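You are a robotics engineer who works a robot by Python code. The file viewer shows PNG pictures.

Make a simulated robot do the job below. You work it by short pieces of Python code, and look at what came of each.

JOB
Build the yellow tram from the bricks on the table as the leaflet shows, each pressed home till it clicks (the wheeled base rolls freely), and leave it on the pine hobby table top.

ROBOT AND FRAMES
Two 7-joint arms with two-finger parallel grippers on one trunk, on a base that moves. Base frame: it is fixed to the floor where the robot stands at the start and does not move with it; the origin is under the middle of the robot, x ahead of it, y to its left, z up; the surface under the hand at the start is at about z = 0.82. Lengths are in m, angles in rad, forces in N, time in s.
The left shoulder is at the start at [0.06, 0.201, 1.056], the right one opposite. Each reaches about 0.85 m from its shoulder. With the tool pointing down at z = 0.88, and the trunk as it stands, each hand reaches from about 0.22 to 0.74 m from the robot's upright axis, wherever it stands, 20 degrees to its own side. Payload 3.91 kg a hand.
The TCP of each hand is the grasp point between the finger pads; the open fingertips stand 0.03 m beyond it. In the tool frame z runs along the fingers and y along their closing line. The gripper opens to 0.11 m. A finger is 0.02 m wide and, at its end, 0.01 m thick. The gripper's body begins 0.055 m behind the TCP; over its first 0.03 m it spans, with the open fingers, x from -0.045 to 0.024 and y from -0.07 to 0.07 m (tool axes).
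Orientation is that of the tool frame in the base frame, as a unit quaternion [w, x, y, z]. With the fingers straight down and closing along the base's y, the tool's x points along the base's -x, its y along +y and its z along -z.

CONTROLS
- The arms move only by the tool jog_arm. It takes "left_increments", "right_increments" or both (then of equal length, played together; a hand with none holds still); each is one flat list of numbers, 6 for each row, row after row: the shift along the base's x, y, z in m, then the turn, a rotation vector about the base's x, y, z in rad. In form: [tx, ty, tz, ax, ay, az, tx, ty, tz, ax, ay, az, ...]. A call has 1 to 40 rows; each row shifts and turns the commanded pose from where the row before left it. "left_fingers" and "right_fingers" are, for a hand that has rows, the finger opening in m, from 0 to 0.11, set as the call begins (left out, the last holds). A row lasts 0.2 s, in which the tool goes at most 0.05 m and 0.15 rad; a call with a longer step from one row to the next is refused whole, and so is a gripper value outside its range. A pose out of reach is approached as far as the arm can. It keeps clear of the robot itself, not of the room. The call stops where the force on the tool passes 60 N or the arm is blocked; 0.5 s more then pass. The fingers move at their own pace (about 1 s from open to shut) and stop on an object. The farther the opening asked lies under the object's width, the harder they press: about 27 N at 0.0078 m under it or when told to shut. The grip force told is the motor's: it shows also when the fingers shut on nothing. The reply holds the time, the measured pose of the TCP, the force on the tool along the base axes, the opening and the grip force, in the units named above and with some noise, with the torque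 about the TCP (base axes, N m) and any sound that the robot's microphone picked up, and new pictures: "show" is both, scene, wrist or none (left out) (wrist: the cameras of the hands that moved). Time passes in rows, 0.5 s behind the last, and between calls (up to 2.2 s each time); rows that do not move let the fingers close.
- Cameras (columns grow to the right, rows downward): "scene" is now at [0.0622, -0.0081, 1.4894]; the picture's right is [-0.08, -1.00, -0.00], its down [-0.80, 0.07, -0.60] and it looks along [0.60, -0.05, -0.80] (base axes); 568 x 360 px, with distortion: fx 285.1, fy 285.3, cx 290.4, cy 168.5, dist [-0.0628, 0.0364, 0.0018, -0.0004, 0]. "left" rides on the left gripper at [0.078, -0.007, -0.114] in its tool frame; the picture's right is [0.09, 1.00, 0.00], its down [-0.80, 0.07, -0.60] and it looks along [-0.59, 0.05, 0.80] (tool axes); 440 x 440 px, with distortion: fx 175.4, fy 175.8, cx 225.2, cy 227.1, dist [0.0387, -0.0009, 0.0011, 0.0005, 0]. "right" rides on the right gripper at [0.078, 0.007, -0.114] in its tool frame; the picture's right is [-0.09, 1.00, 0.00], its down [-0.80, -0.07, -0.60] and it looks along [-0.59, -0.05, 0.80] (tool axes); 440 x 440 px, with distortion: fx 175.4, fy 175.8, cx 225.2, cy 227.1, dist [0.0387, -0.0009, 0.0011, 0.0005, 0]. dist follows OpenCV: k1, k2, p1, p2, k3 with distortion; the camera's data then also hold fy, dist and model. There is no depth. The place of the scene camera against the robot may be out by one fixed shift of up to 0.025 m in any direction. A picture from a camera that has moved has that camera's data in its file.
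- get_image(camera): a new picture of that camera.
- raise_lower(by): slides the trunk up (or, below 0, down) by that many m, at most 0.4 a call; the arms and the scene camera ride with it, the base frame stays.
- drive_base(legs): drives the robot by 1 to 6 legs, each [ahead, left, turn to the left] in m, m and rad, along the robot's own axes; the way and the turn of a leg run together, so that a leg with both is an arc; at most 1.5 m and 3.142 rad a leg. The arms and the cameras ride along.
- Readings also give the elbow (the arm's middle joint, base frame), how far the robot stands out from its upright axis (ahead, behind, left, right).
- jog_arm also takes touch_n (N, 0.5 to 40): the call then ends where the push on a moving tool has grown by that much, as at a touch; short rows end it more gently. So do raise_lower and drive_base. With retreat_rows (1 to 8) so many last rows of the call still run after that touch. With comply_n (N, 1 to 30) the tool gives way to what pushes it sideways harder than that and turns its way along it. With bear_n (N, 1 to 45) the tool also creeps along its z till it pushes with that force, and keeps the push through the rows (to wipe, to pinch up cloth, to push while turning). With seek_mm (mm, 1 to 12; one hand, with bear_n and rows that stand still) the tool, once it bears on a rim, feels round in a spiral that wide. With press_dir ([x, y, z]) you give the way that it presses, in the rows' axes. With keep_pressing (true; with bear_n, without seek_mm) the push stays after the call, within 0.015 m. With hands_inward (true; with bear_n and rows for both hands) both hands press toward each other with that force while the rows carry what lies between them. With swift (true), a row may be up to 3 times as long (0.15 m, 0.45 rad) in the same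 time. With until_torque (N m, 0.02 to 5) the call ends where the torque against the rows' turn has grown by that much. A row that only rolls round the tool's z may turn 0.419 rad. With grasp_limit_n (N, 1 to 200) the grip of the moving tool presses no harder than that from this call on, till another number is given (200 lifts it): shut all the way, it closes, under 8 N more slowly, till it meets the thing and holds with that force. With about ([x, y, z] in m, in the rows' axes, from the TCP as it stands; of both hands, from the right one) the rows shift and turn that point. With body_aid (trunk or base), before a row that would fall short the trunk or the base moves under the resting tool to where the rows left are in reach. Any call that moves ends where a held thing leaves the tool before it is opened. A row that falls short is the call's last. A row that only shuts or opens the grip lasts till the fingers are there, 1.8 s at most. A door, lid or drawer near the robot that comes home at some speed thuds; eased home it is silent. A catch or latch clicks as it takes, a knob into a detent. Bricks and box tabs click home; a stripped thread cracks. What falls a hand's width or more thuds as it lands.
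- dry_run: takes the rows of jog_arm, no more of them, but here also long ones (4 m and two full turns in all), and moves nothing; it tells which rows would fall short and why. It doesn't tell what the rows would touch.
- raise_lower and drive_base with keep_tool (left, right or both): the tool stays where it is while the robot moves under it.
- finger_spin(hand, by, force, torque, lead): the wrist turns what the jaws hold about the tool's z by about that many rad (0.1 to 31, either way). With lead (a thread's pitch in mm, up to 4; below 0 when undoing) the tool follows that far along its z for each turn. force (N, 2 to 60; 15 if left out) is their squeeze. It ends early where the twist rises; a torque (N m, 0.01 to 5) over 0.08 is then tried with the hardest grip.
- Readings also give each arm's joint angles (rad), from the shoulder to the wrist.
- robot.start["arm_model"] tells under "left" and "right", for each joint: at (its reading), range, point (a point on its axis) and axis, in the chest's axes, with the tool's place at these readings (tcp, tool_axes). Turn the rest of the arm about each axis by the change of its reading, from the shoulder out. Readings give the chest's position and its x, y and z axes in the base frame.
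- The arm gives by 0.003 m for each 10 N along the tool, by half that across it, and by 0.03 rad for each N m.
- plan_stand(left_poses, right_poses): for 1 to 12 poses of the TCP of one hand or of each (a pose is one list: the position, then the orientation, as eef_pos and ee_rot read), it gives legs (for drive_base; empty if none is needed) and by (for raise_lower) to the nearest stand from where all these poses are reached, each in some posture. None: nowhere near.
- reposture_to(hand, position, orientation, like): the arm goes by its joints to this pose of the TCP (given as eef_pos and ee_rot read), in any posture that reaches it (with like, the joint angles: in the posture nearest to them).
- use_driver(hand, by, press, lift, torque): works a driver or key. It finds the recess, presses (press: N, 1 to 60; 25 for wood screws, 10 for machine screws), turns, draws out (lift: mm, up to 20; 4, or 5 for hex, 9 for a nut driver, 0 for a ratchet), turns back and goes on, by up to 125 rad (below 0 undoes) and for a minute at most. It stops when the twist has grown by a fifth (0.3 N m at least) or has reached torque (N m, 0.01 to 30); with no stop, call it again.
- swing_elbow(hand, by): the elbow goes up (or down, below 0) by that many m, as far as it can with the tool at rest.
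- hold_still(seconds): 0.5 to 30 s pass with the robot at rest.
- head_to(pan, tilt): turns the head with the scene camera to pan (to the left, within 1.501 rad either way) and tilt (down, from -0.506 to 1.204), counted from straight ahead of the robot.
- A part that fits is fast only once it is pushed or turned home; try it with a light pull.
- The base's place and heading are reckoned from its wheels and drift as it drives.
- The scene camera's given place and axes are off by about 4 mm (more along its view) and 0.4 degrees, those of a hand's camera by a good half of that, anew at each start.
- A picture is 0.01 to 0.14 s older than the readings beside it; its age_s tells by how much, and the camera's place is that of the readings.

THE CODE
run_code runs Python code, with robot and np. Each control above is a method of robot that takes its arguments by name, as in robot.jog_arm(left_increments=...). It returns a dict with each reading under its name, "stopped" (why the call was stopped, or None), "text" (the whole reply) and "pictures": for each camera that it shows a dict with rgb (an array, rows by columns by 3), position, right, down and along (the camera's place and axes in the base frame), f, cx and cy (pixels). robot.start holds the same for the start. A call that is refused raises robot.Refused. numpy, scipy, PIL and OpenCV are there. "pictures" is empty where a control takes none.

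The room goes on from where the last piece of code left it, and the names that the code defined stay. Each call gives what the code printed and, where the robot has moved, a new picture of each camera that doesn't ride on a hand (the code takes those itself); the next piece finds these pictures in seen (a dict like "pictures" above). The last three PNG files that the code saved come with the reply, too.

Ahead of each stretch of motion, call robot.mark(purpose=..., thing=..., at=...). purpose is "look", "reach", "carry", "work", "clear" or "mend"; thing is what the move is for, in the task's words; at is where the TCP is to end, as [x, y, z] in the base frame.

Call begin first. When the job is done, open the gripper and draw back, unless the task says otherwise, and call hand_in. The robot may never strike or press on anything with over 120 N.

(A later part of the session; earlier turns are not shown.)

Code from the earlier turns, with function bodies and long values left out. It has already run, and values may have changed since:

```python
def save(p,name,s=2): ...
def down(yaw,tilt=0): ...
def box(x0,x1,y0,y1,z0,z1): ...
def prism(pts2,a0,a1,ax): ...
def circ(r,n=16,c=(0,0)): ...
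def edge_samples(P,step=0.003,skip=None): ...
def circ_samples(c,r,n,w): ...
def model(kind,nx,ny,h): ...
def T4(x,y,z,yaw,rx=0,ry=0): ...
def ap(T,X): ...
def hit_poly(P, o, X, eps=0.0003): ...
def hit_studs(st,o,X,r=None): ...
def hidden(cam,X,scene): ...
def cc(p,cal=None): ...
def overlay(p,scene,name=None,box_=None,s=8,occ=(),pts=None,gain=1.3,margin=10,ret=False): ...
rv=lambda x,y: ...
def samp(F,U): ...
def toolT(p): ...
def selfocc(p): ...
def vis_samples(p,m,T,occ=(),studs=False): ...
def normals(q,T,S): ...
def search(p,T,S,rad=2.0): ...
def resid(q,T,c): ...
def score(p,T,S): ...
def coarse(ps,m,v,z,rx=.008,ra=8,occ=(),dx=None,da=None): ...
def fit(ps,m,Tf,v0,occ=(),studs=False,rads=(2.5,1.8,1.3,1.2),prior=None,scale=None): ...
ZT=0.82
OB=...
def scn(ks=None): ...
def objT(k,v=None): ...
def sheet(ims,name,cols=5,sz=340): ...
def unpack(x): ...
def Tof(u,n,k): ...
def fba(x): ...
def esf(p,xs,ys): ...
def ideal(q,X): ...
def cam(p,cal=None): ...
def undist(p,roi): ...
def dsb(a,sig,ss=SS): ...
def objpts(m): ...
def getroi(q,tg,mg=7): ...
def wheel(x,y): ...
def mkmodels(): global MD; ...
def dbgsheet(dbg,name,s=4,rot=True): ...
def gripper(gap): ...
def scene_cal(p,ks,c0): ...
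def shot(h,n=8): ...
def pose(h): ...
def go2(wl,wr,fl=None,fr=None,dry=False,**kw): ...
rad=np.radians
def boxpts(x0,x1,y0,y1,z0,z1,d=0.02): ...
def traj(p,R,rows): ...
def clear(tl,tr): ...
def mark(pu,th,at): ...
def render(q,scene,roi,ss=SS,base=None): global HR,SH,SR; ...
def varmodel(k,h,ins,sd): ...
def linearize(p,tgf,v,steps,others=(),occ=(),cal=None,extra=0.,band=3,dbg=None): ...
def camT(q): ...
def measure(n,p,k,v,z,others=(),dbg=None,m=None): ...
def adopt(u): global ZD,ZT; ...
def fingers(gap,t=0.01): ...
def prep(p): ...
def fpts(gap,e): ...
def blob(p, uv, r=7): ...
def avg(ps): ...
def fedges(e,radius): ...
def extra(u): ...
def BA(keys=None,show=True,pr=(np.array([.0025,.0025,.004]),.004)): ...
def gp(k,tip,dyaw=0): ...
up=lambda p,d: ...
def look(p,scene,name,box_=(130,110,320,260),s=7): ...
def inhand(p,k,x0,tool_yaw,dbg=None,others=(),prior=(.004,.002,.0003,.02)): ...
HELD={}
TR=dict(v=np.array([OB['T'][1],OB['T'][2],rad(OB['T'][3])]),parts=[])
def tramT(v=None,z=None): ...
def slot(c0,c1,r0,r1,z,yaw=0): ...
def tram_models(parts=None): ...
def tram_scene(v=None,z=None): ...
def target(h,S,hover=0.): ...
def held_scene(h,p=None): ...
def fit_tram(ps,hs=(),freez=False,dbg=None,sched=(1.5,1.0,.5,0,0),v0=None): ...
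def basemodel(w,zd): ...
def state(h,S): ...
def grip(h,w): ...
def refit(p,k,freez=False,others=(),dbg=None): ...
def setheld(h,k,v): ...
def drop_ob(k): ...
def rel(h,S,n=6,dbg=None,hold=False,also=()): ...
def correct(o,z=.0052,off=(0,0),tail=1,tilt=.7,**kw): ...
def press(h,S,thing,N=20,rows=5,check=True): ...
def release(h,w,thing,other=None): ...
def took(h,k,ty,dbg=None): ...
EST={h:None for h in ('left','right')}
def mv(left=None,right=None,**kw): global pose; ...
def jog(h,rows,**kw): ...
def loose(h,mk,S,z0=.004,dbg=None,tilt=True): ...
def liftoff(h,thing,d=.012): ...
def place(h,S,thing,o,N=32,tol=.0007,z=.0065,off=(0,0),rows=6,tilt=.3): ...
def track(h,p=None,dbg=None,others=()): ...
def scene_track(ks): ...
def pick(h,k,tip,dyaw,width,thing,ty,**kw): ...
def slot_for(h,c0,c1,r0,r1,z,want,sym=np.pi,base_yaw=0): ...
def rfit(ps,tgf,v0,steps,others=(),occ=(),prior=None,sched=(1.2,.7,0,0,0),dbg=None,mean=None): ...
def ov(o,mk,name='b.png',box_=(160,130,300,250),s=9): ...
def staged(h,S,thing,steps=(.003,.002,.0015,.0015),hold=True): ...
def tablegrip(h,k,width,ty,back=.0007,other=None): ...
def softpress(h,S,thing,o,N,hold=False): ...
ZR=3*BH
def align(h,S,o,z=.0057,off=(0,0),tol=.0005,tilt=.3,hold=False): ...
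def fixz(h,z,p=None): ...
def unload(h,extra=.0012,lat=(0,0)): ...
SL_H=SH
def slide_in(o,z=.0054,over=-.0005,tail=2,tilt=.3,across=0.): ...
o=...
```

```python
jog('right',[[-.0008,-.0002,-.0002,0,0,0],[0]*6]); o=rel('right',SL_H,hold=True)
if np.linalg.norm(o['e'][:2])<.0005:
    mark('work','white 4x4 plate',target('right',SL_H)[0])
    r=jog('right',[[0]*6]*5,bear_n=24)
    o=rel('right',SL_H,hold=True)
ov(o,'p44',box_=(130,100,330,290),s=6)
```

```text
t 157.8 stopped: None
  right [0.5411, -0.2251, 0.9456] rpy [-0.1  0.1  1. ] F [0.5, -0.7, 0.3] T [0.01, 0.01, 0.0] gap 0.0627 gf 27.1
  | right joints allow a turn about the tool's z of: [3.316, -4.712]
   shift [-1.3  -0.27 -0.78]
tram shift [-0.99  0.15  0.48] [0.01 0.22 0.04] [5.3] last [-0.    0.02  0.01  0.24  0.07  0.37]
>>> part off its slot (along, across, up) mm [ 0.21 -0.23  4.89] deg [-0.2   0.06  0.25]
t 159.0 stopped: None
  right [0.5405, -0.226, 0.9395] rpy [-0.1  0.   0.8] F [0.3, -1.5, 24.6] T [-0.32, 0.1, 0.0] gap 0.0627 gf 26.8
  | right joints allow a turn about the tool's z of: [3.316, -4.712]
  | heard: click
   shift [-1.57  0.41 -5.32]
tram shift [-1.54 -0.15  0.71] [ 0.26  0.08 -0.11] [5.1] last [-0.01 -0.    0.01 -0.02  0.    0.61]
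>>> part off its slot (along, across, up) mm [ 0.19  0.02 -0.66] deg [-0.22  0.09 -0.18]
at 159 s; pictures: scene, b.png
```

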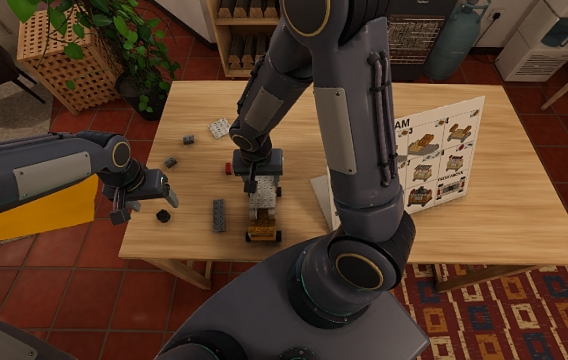

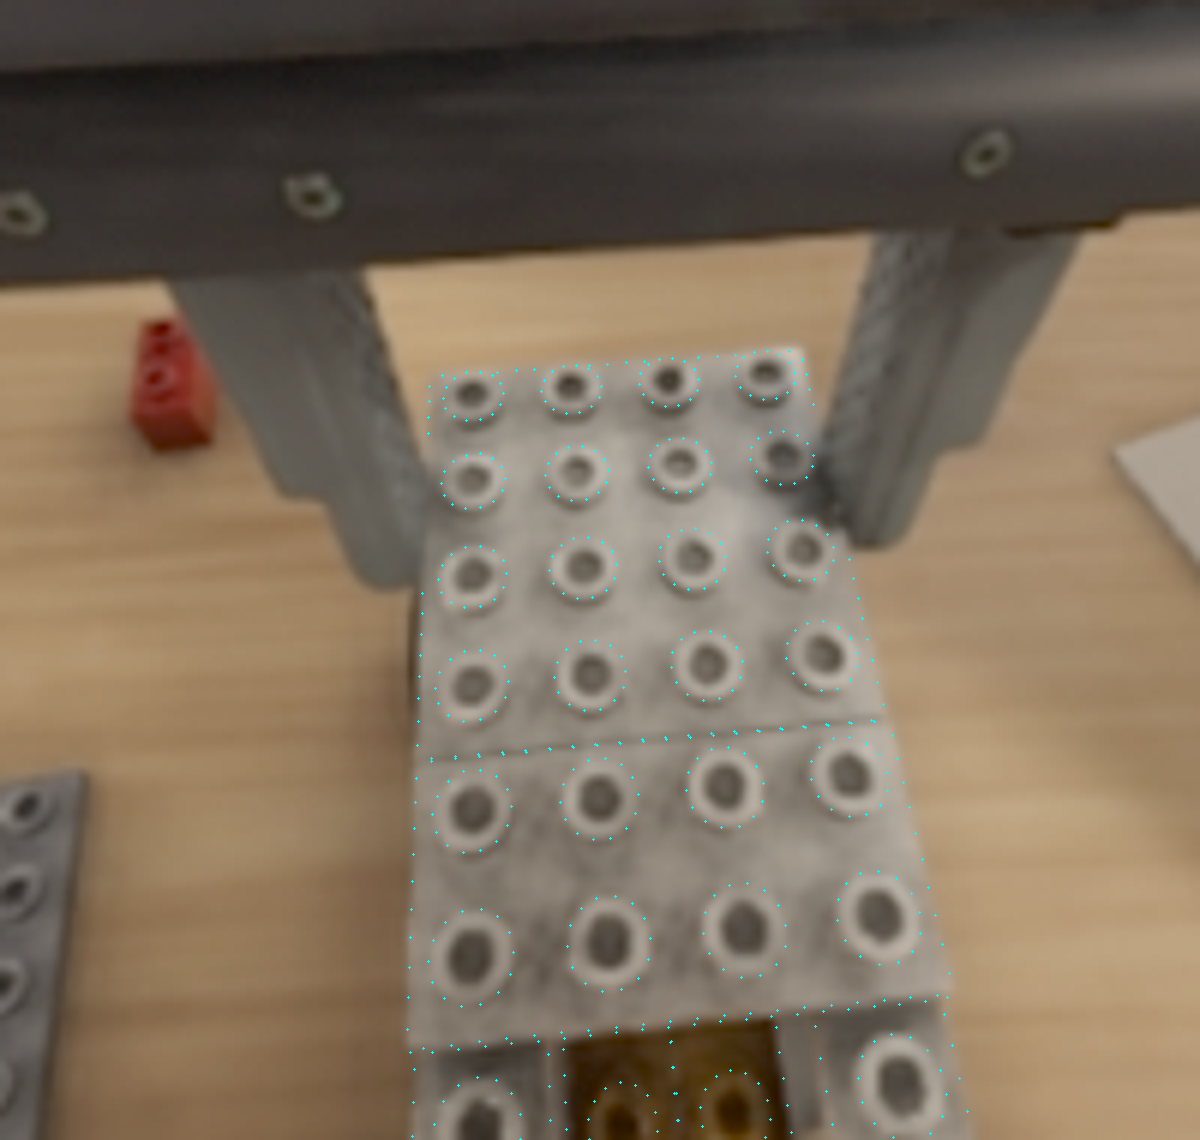

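```python
TR['parts'].append(('p44',SL_H)); HELD.pop('right')
release('right',.078,'white 4x4 plate'); EST['right']=None
p0=pose('right')[0]
g,R=gp('G',.005,0); mark('reach','second white 4x4 plate',g)
mv(right=[(up(p0,.03),None),((.65,-.16,.965),down(rad(15))),(up(g,.03),R)],fr=.085,tail=1)
p=shot('right'); refit(p,'G'); refit(p,'G',freez=True)
for k_ in 'NO': 
    try: refit(p,k_)
    except Exception as e: print(k_,e)
look(p,scn('G'),'b.png'); save(p['rgb'],'c.png') if False else None
```

```text
t 159.8 stopped: None
  right [0.5415, -0.2257, 0.9388] rpy [0.1 0.1 0.8] F [-0.4, 0.0, -0.5] T [0.0, 0.02, 0.0] gap 0.0779 gf 0.0
  | right joints allow a turn about the tool's z of: [3.316, -4.712]
rows 11 leaflet 0.061 hands 0.067 
t 162.5 stopped: None
  right [0.7937, -0.0643, 0.8821] rpy [ 0.1  0.1 33.8] F [-0.6, -0.6, -0.1] T [0.01, 0.02, 0.04] gap 0.0849 gf 0.1
  | right joints allow a turn about the tool's z of: [3.142, -3.316]
    right at [ 0.7936 -0.0651  0.8827] err mm [ 0.4  1.  -1.7] [ 0.09  0.14 -0.11] elbow [0.5993, -0.264, 1.2354] q [-0.002, 1.276, -0.009, 0.819, -0.387, 1.077, 0.213]
    arm-leaflet 0.148
    right reads off by mm [ 0.4  1.  -1.7] deg [ 0.09  0.14 -0.11]
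G [ 0.794  -0.0665] 34.02 [] moved [ 0.8  -0.41] [5.9]
G [ 0.7937 -0.0666] 33.94 [0.8202] moved [-0.29 -0.16] [5.8]
N [0.7456 0.0246] 1.94 [] moved [ 1.1  -0.01] [8.8]
O [0.6611 0.0654] 51.67 [] moved [-0.13 -3.98] [4.4]
at 163 s; pictures: scene, b.png
```

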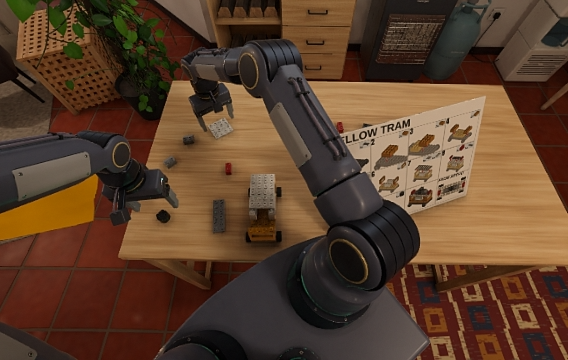

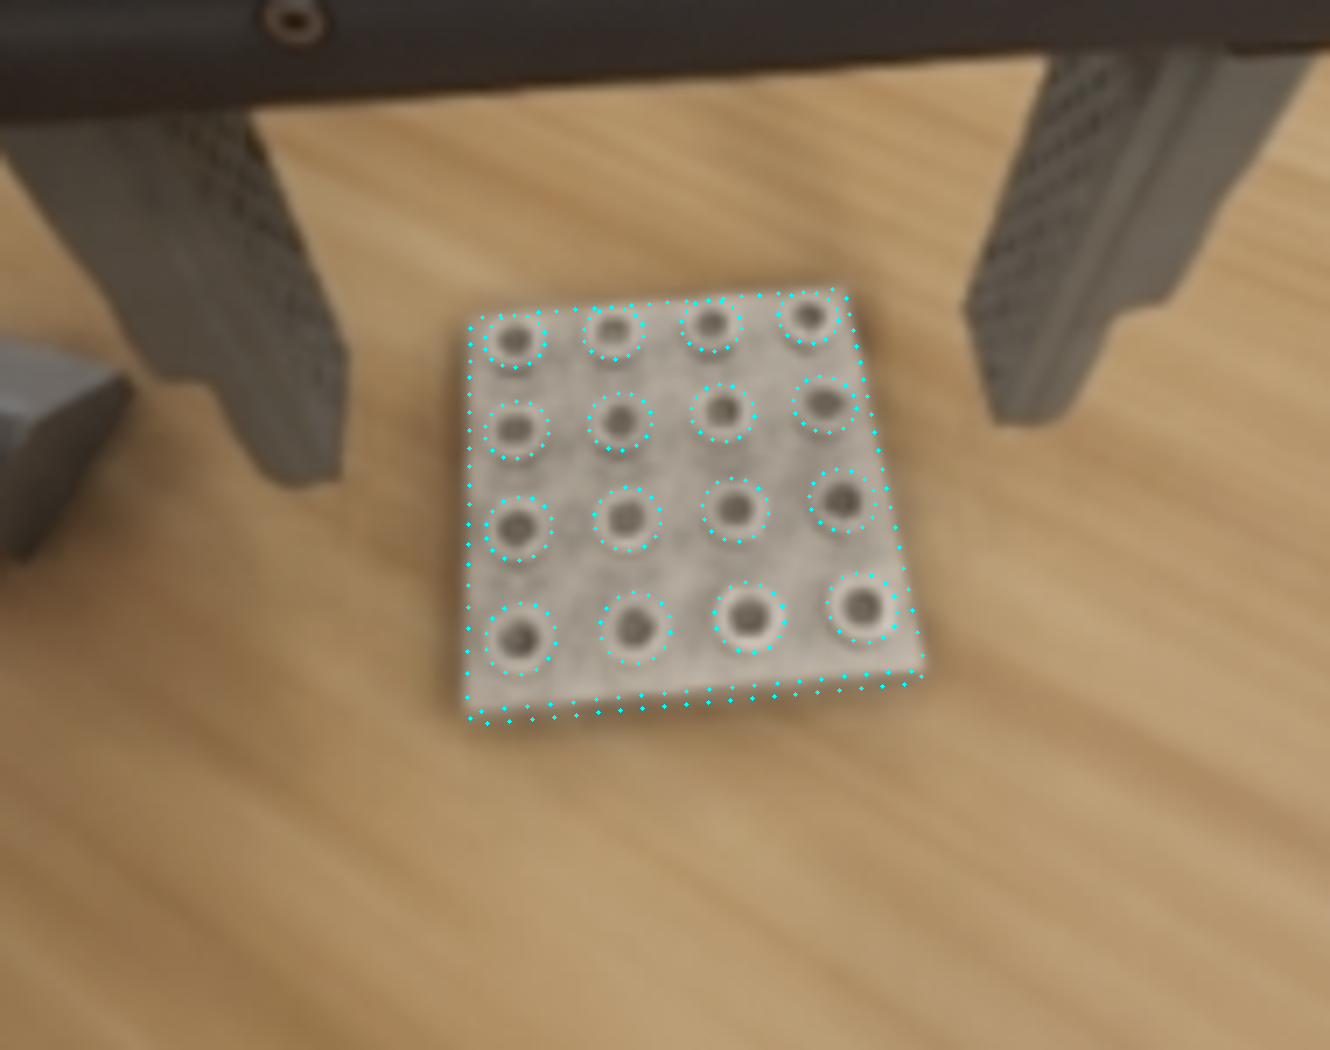

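```python
pG=p
overlay(p,[(MD[OB[k_][0]],T4(OB[k_][1],OB[k_][2],ZT,rad(OB[k_][3]))) for k_ in 'NO'],'b.png',(0,130,200,440),4,occ=selfocc(p),gain=1.7)
```

```text
at 163 s; pictures: b.png
```

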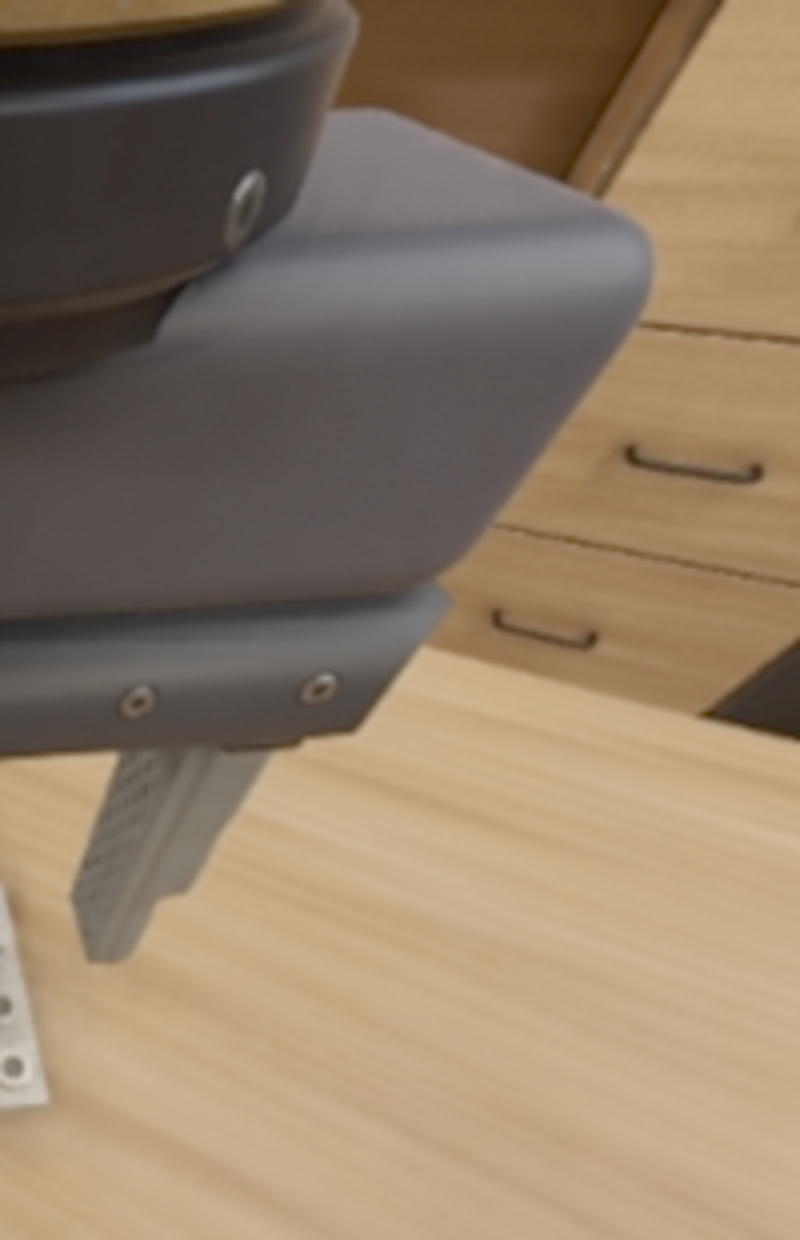

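```python
overlay(p,[(MD[OB[k_][0]],T4(OB[k_][1],OB[k_][2],ZT,rad(OB[k_][3]))) for k_ in 'NO'],'b.png',(280,40,440,230),7,occ=selfocc(p),gain=1.7)
```

```text
at 163 s; pictures: b.png
```

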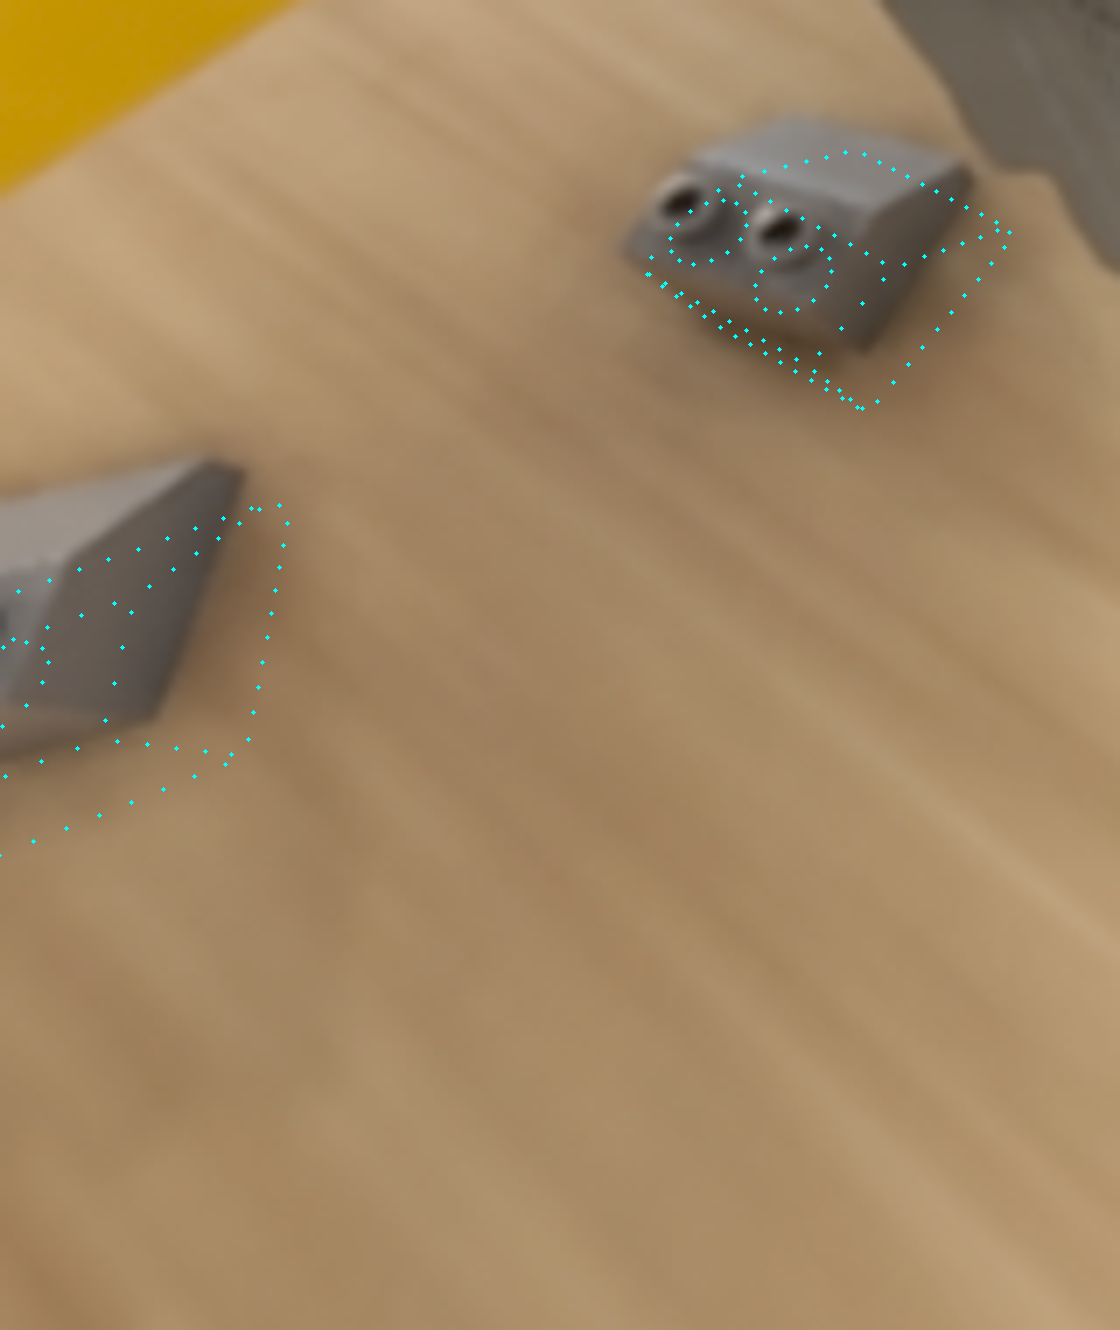

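```python
OB['N'][1:]=[.7490,.0315,3]; OB['O'][1:]=[.6625,.077,42]
for k_ in 'NO':
    refit(p,k_); refit(p,k_)
overlay(p,[(MD[OB[k_][0]],T4(OB[k_][1],OB[k_][2],ZT,rad(OB[k_][3]))) for k_ in 'NO'],'b.png',(280,90,440,230),7,occ=selfocc(p),gain=1.7)
```

```text
N [0.7485 0.0335] 13.22 [] moved [-0.45  1.97] [5.3]
N [0.7487 0.0334] 13.98 [] moved [ 0.13 -0.05] [5.2]
O [0.6622 0.0794] 42.95 [] moved [-0.25  2.41] [3.7]
O [0.6622 0.0794] 43.14 [] moved [-0.02  0.03] [3.7]
at 163 s; pictures: b.png
```

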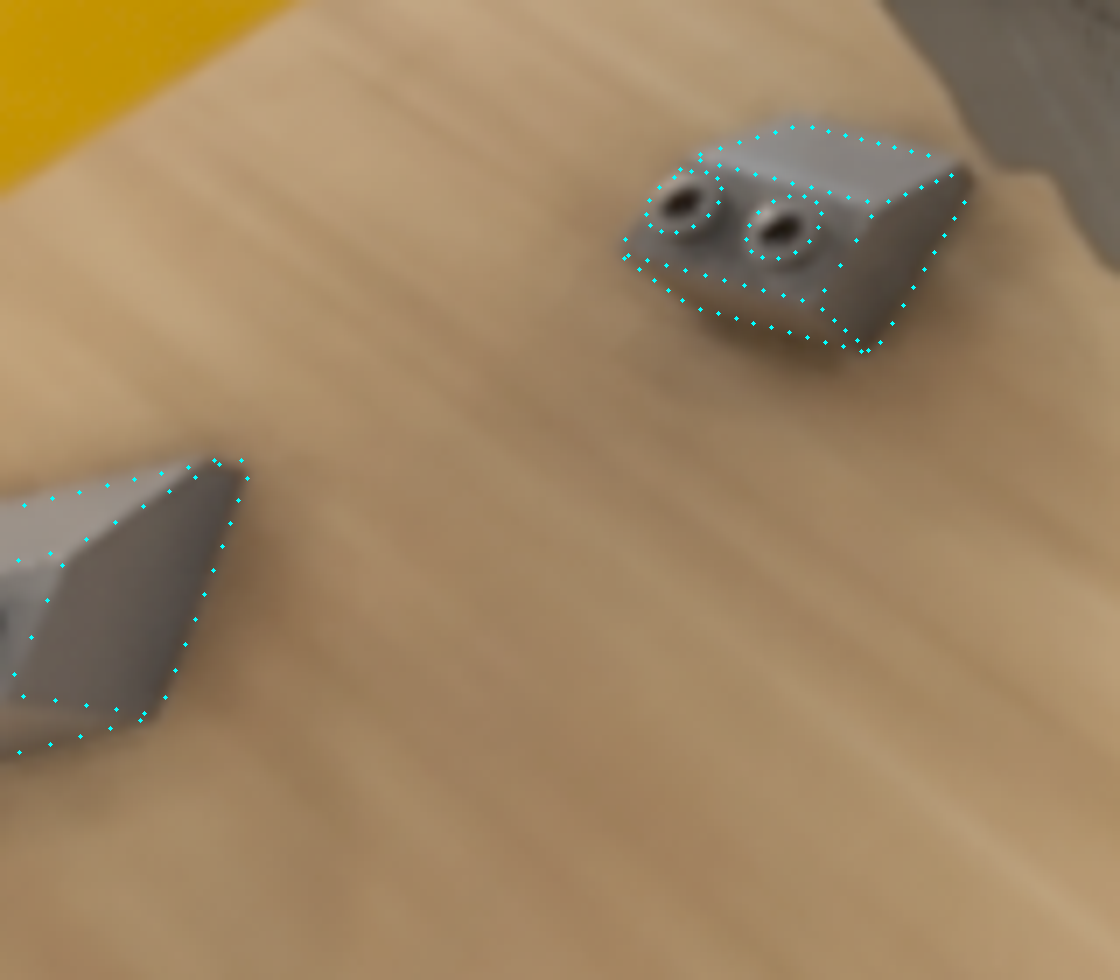

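```python
g,R=gp('G',.005,0); g=g-R.apply([-.003,0,0])
mv(right=[(g,R)],vmax=.03,fr=.078)
p=tablegrip('right','G',.064,0)
fixz('right',.0321,p); print(HELD['right'][1]); look(p,held_scene('right',p),'b.png')
```

```text
rows 2 leaflet 0.281 hands 0.187 
t 163.9 stopped: None
  right [0.7929, -0.0681, 0.8539] rpy [ 0.1  0.1 33.8] F [-0.9, -0.2, -0.7] T [0.01, -0.03, -0.02] gap 0.0777 gf 0.0
  | right joints allow a turn about the tool's z of: [3.142, -3.316]
    right at [ 0.7934 -0.0657  0.8837] err mm [ 1.8  2.5 29.3] [ 0.04  0.06 -0.07] elbow [0.6041, -0.2602, 1.2195] q [0.016, 1.325, -0.016, 0.808, -0.391, 1.035, 0.209]
    arm-leaflet 0.138
    right reads off by mm [ 1.3 -0.1  0.1] deg [ 0.07  0.07 -0.12]
t 165.4 stopped: stopped in row 4 (right hand): the force on the tool changed by as much as was asked; the commanded pose now lies on the row's line, as far along as the tool got
  right [0.7927, -0.0668, 0.851] rpy [-0.1  0.1 33.8] F [0.5, 0.7, -0.2] T [0.0, -0.02, 0.01] gap 0.0777 gf 0.1
  | right joints allow a turn about the tool's z of: [3.142, -3.316]
  | stopped in row 4 (right hand): the force on the tool changed by as much as was asked; the commanded pose now lies on the row's line, as far along as the tool got
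   shift [ 0.09  0.38 -2.68]
tip z 0.8217940022242592
t 166.1 stopped: None
  left [0.4612, 0.0179, 0.9846] rpy [0.1 0.1 5.8] F [0.1, -0.4, 0.5] T [0.0, 0.01, -0.02] gap 0.0797 gf 0.0
  right [0.7928, -0.067, 0.851] rpy [-0.1  0.1 33.8] F [0.9, -0.4, 0.2] T [0.0, -0.02, -0.02] gap 0.0628 gf 27.2
  | right joints allow a turn about the tool's z of: [3.142, -3.316]
expected [-1.8  0.6 32.5]
in hand G [-1.65 -0.23 30.84] 0.02 sd [0.07 0.02 0.12] [7.5]
in hand G [-2.27 -0.3  32.03] 0.01 sd [0.04 0.02 0.05] [7.7]
[-0.00226807 -0.000305    0.03202539  0.00020271]
at 166 s; pictures: scene, b.png
```

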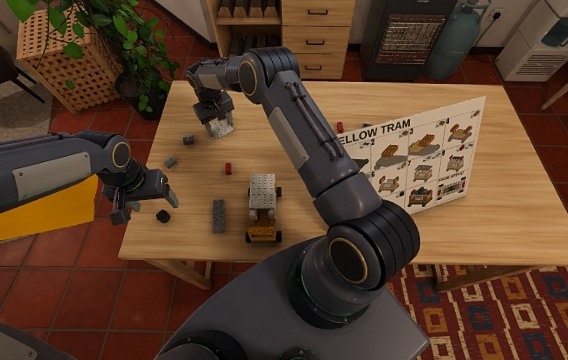

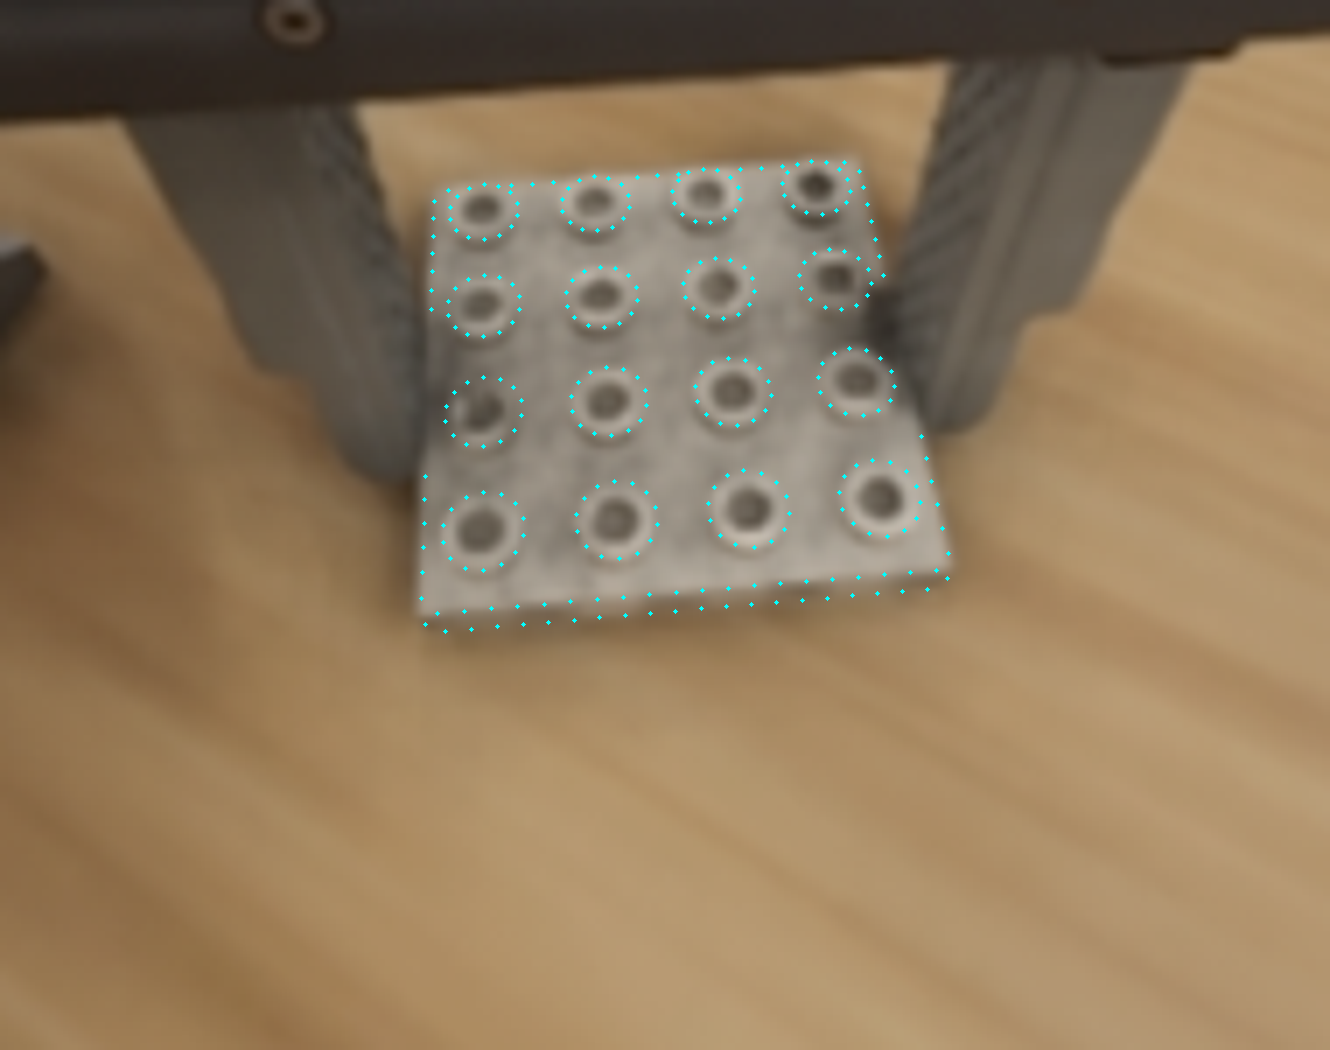

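```python
SL_G,pt,Rt=slot_for('right',0,3,0,3,ZR,0,sym=np.pi/2); print(pt)
mark('carry','second white 4x4 plate',pt); EST['right']=None
p0=pose('right')[0]
mv(right=[(up(p0,.03),None),((.68,-.14,.955),down(rad(20))),((.53,-.215,.975),Rt),(pt+[.004,0,.03],Rt),(pt+[-.004,0,.013],Rt)],tail=2)
fixz('right',.0321)
o=rel('right',SL_G,hold=True); ov(o,'p44',box_=(130,100,330,290),s=6)
```

```text
[ 0.43723119 -0.22754088  0.94112539]
rows 13 leaflet 0.071 hands 0.062 
t 169.4 stopped: None
  right [0.4313, -0.2264, 0.954] rpy [-0.1 -0.3  1. ] F [0.2, -0.4, 0.0] T [-0.01, -0.03, -0.03] gap 0.0629 gf 26.5
  | right joints allow a turn about the tool's z of: [3.142, -5.236]
    right at [ 0.4316 -0.2278  0.9555] err mm [-1.6 -0.3  1.4] [-0.1  -0.31  0.14] elbow [0.4143, -0.3298, 1.4551] q [-0.756, 0.569, -0.351, 2.435, -0.415, 0.344, 1.442]
    arm-leaflet 0.216
    right reads off by mm [-1.6 -0.3  1.4] deg [-0.1  -0.31  0.14]
in hand G [-2.35 -0.06 32.04] 0.0 sd [0.04 0.03 0.05] [7.2]
tram shift [0.62 0.18 0.06] [0.01 0.17 0.36] [4.6] last [ 0.04  0.02 -0.01 -0.19 -0.57 -0.03]
>>> part off its slot (along, across, up) mm [-6.07 -0.1  14.3 ] deg [-0.28 -0.66  0.13]
at 169 s; pictures: scene, b.png
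```

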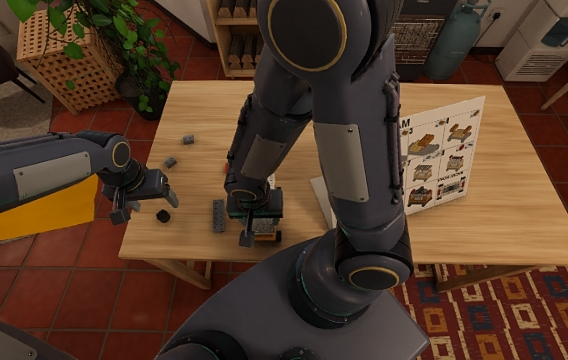

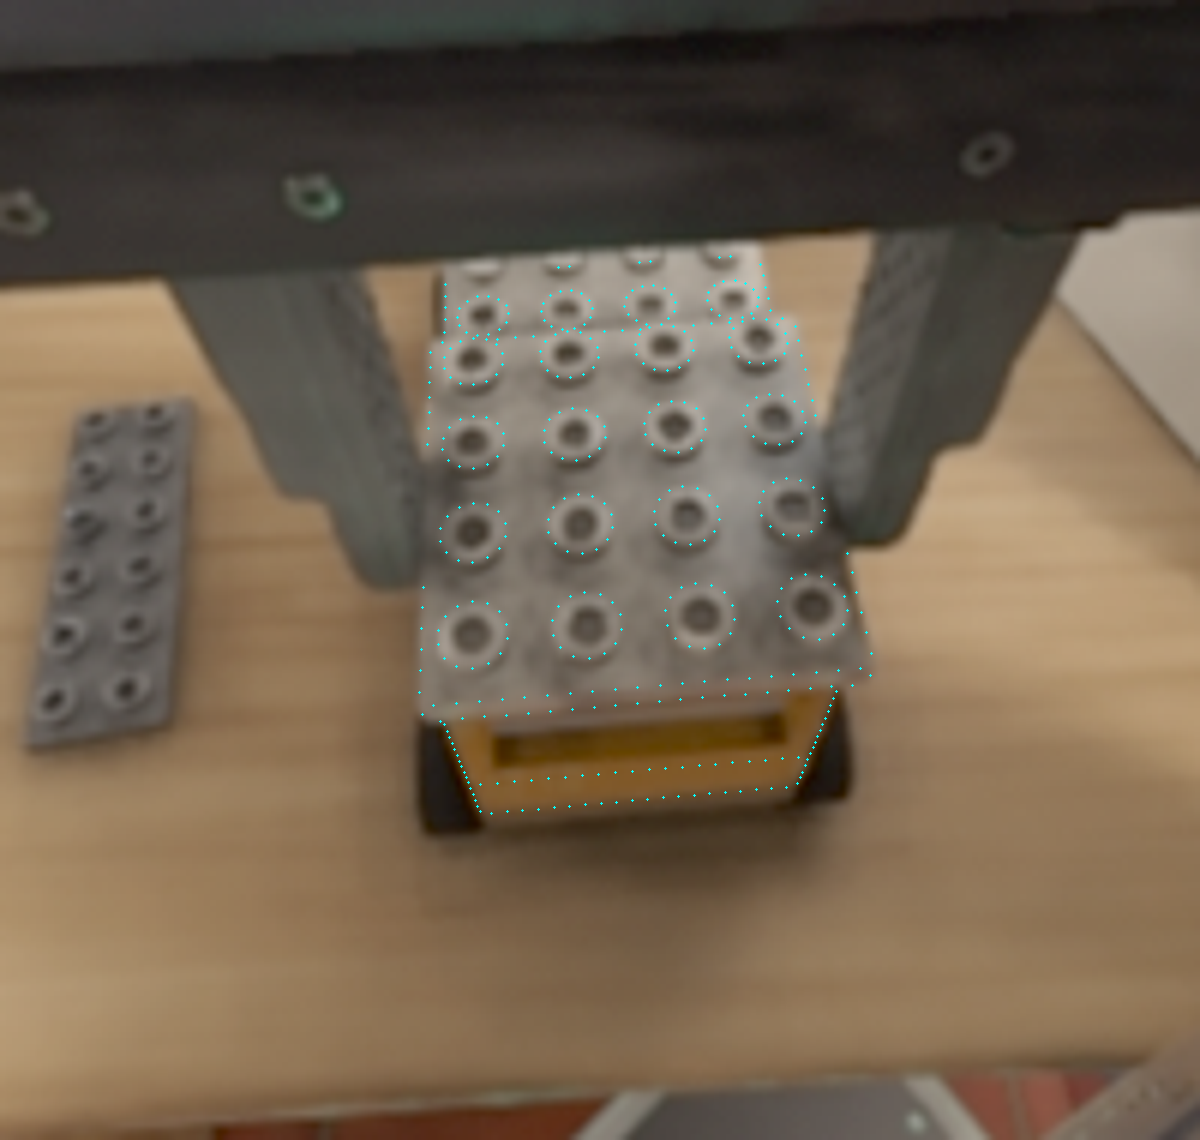

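```python
slide_in(o,z=.0055,over=-.0008,tilt=.5); o=rel('right',SL_G,hold=True); ov(o,'p44',box_=(130,100,330,290),s=6)
```

```text
t 170.6 stopped: None
  right [0.4385, -0.2266, 0.9461] rpy [-0.1  0.2  1.1] F [0.2, -0.2, -0.5] T [0.01, 0.0, 0.01] gap 0.0629 gf 26.9
  | right joints allow a turn about the tool's z of: [3.142, -5.236]
   shift [ 6.91  0.04 -8.51]
tram shift [ 1.01 -0.59  0.87] [0.   0.1  0.54] [4.8] last [ 0.04 -0.   -0.05 -0.13  0.05 -0.05]
>>> part off its slot (along, across, up) mm [-0.02  0.21  5.  ] deg [-0.24 -0.4   0.12]
at 171 s; pictures: scene, b.png
```

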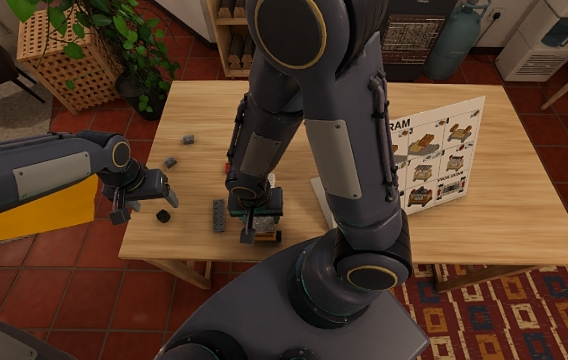

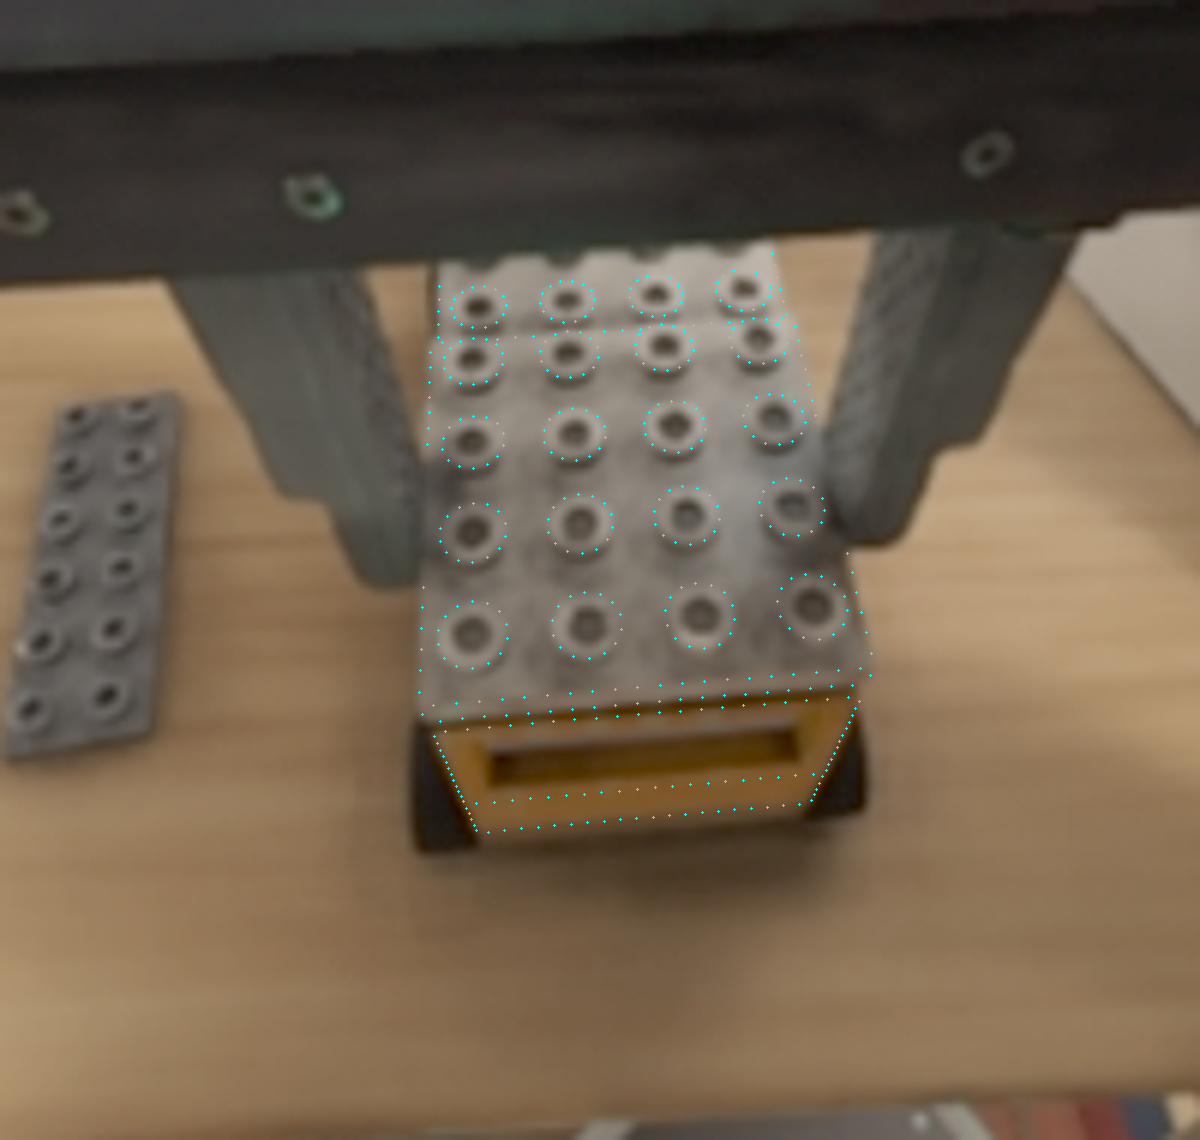

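```python
mark('work','second white 4x4 plate',target('right',SL_G)[0])
r=jog('right',[[0]*6]*5,bear_n=24)
o=rel('right',SL_G,hold=True); ov(o,'p44',box_=(130,100,330,290),s=6)
```

```text
t 171.8 stopped: None
  right [0.4379, -0.2259, 0.9395] rpy [0.  0.2 1. ] F [0.6, -2.3, 23.4] T [-0.07, -0.02, -0.08] gap 0.0629 gf 27.3
  | right joints allow a turn about the tool's z of: [3.142, -5.236]
  | heard: click
   shift [-1.36  0.49 -5.98]
tram shift [-1.    0.76  0.83] [-0.01  0.08  0.47] [5.3] last [ 0.01 -0.    0.01  0.16  0.11 -0.25]
>>> part off its slot (along, across, up) mm [ 0.15 -0.12 -0.94] deg [-0.1  -0.2   0.04]
at 172 s; pictures: scene, b.png
```

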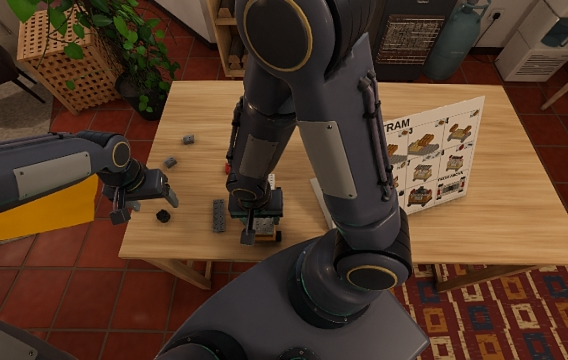

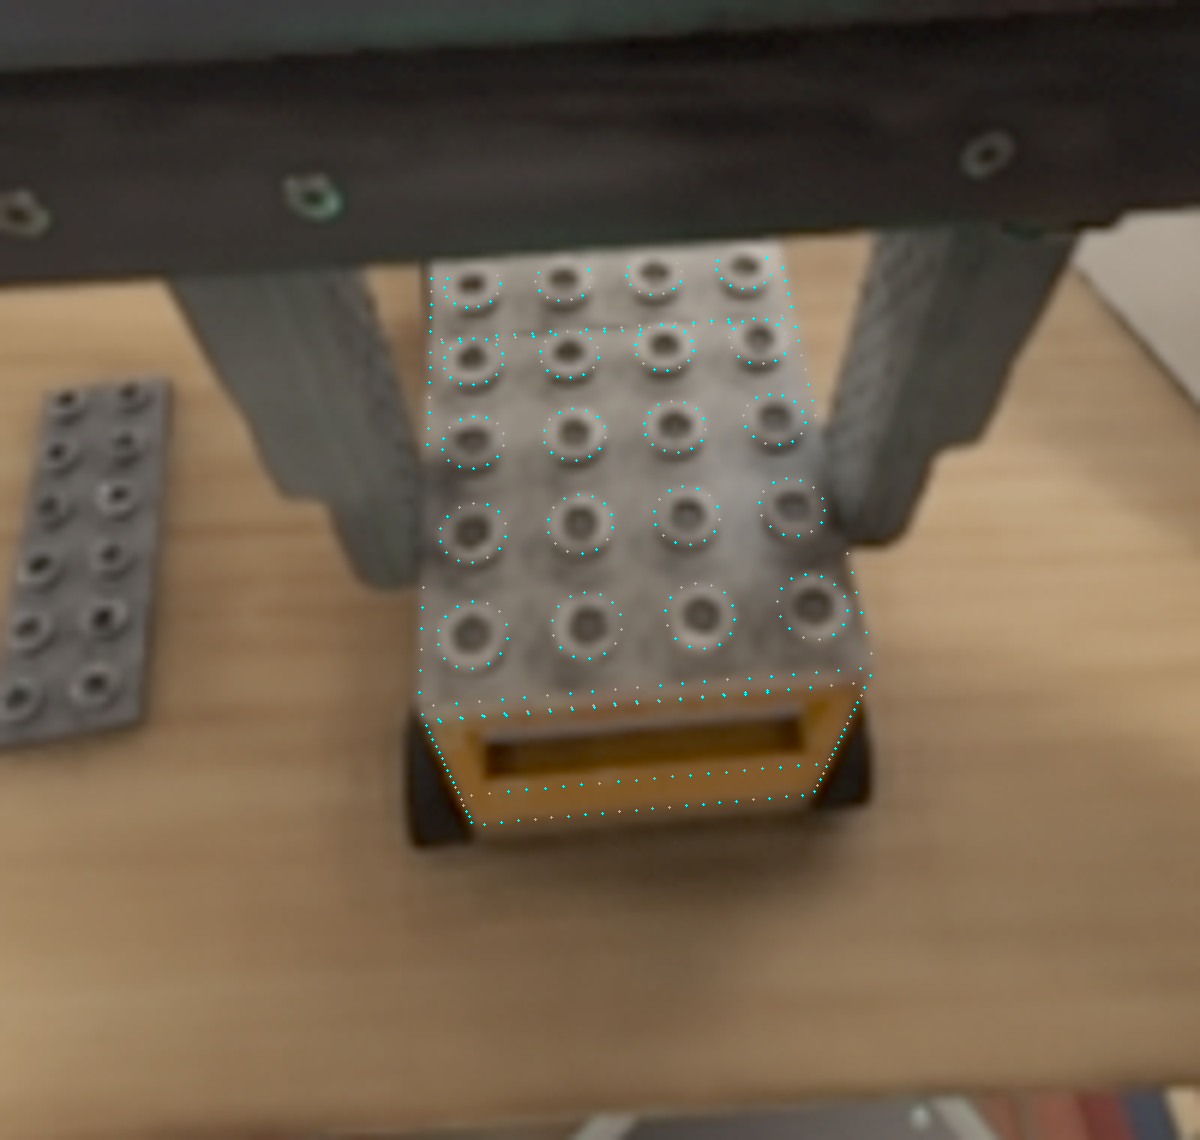

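```python
TR['parts'].append(('p44',SL_G)); HELD.pop('right')
refit(o['p'],'S',others=tram_scene())
EST['right']=None; EST['left']=None
p0=pose('right')[0]
gS,RS=gp('S',.0064,0)
for dy in (-90,90):
    g,R=gp('E',.0075,dy); s_=np.sign(dy)
    mv(right=[(up(p0,.032),None),((.60,-.24,.98),None),((.73,-.28,.975),down(rad(25*s_))),((.80,-.42,.95),down(rad(70*s_))),(up(g,.035),R)],left=[((.475,-.06,.95),RS),(up(gS,.022),RS)],late='left',delay=7,dry=True)
print(pose('left'))
```

```text
S [ 0.4866 -0.0964] 6.57 [] moved [0.92 1.51] [3.9]
rows 18 leaflet 0.050 hands 0.074 
rows 20 leaflet 0.050 hands 0.074 
(array([0.45833499, 0.01867244, 0.98270983]), Rotation.from_matrix(array([[-9.94349934e-01, -1.06149427e-01, -7.12770511e-04],
                            [-1.06147499e-01,  9.94347627e-01, -2.34648522e-03],
                            [ 9.57819728e-04, -2.25756862e-03, -9.99996993e-01]])))
at 172 s; pictures: scene
```

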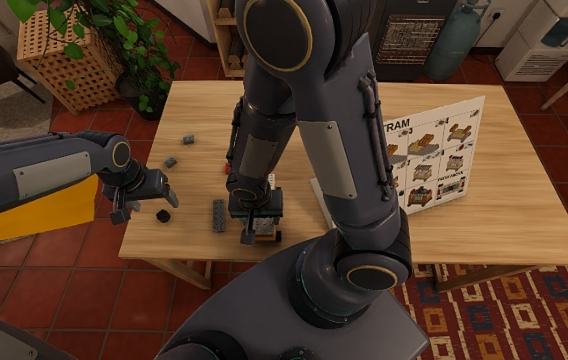

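```python
release('right',.078,'second white 4x4 plate'); EST['right']=None; EST['left']=None
p0=pose('right')[0]
g,R=gp('E',.0075,-90)
mark('reach','grey 2x6 plate and red 1x2 brick',g)
mv(right=[(up(p0,.032),None),((.60,-.24,.98),None),((.73,-.28,.975),down(rad(-25))),((.80,-.42,.95),down(rad(-70))),(up(g,.035),R)],left=[((.475,-.06,.95),RS),(up(gS,.016),RS)],late='left',delay=9,fl=.0288,tail=1)
pr=shot('right'); refit(pr,'E'); refit(pr,'E',freez=True); look(pr,scn('E'),'a.png')
pl=shot('left'); refit(pl,'S'); refit(pl,'S',freez=True); look(pl,scn('S'),'b.png',box_=(130,90,320,280),s=6)
```

```text
t 172.5 stopped: None
  right [0.4373, -0.2248, 0.9393] rpy [-0.1  0.2  1. ] F [0.2, -0.1, -0.5] T [0.01, -0.04, 0.0] gap 0.078 gf 0.1
  | right joints allow a turn about the tool's z of: [3.142, -5.236]
rows 18 leaflet 0.051 hands 0.074 
t 177.4 stopped: None
  left [0.4888, -0.0981, 0.8739] rpy [ 0.1 -0.2  6.4] F [1.1, -0.5, -0.1] T [-0.01, -0.02, 0.0] gap 0.0284 gf 0.0
  right [0.7878, -0.4626, 0.8909] rpy [  0.2  -0.4 -84.2] F [0.8, -0.1, 0.2] T [0.0, -0.02, -0.02] gap 0.078 gf 0.1
  | left joints allow a turn about the tool's z of: [4.014, -3.665]
  | right joints allow a turn about the tool's z of: [2.269, -5.061]
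    left at [ 0.4884 -0.0991  0.8735] err mm [ 1.8 -2.7  1.7] [ 0.05 -0.03 -0.16] elbow [0.3444, -0.0247, 1.3489] q [-0.555, 1.077, -0.012, 1.798, -0.597, 0.529, 0.6]
    right at [ 0.7889 -0.4643  0.8926] err mm [-0.5  0.7  0.7] [-0.29 -0.34 -0.2 ] elbow [0.5922, -0.4206, 1.3408] q [0.342, 0.787, -0.539, 1.525, 0.164, 0.672, 1.272]
    arm-leaflet 0.159
    left reads off by mm [ 1.8 -2.7  1.7] deg [ 0.05 -0.03 -0.16]
    right reads off by mm [-0.5  0.7  0.7] deg [-0.29 -0.34 -0.2 ]
E [ 0.7912 -0.4668] 6.31 [] moved [ 1.8  -1.78] [4.5]
E [ 0.7912 -0.4671] 6.09 [0.8186] moved [ 0.03 -0.35] [4.5]
S [ 0.486  -0.0985] 6.54 [] moved [-0.61 -2.12] [4.2]
S [ 0.486  -0.0985] 6.6 [0.8193] moved [ 0.04 -0.  ] [4.2]
at 177 s; pictures: scene, a.png, b.png
```

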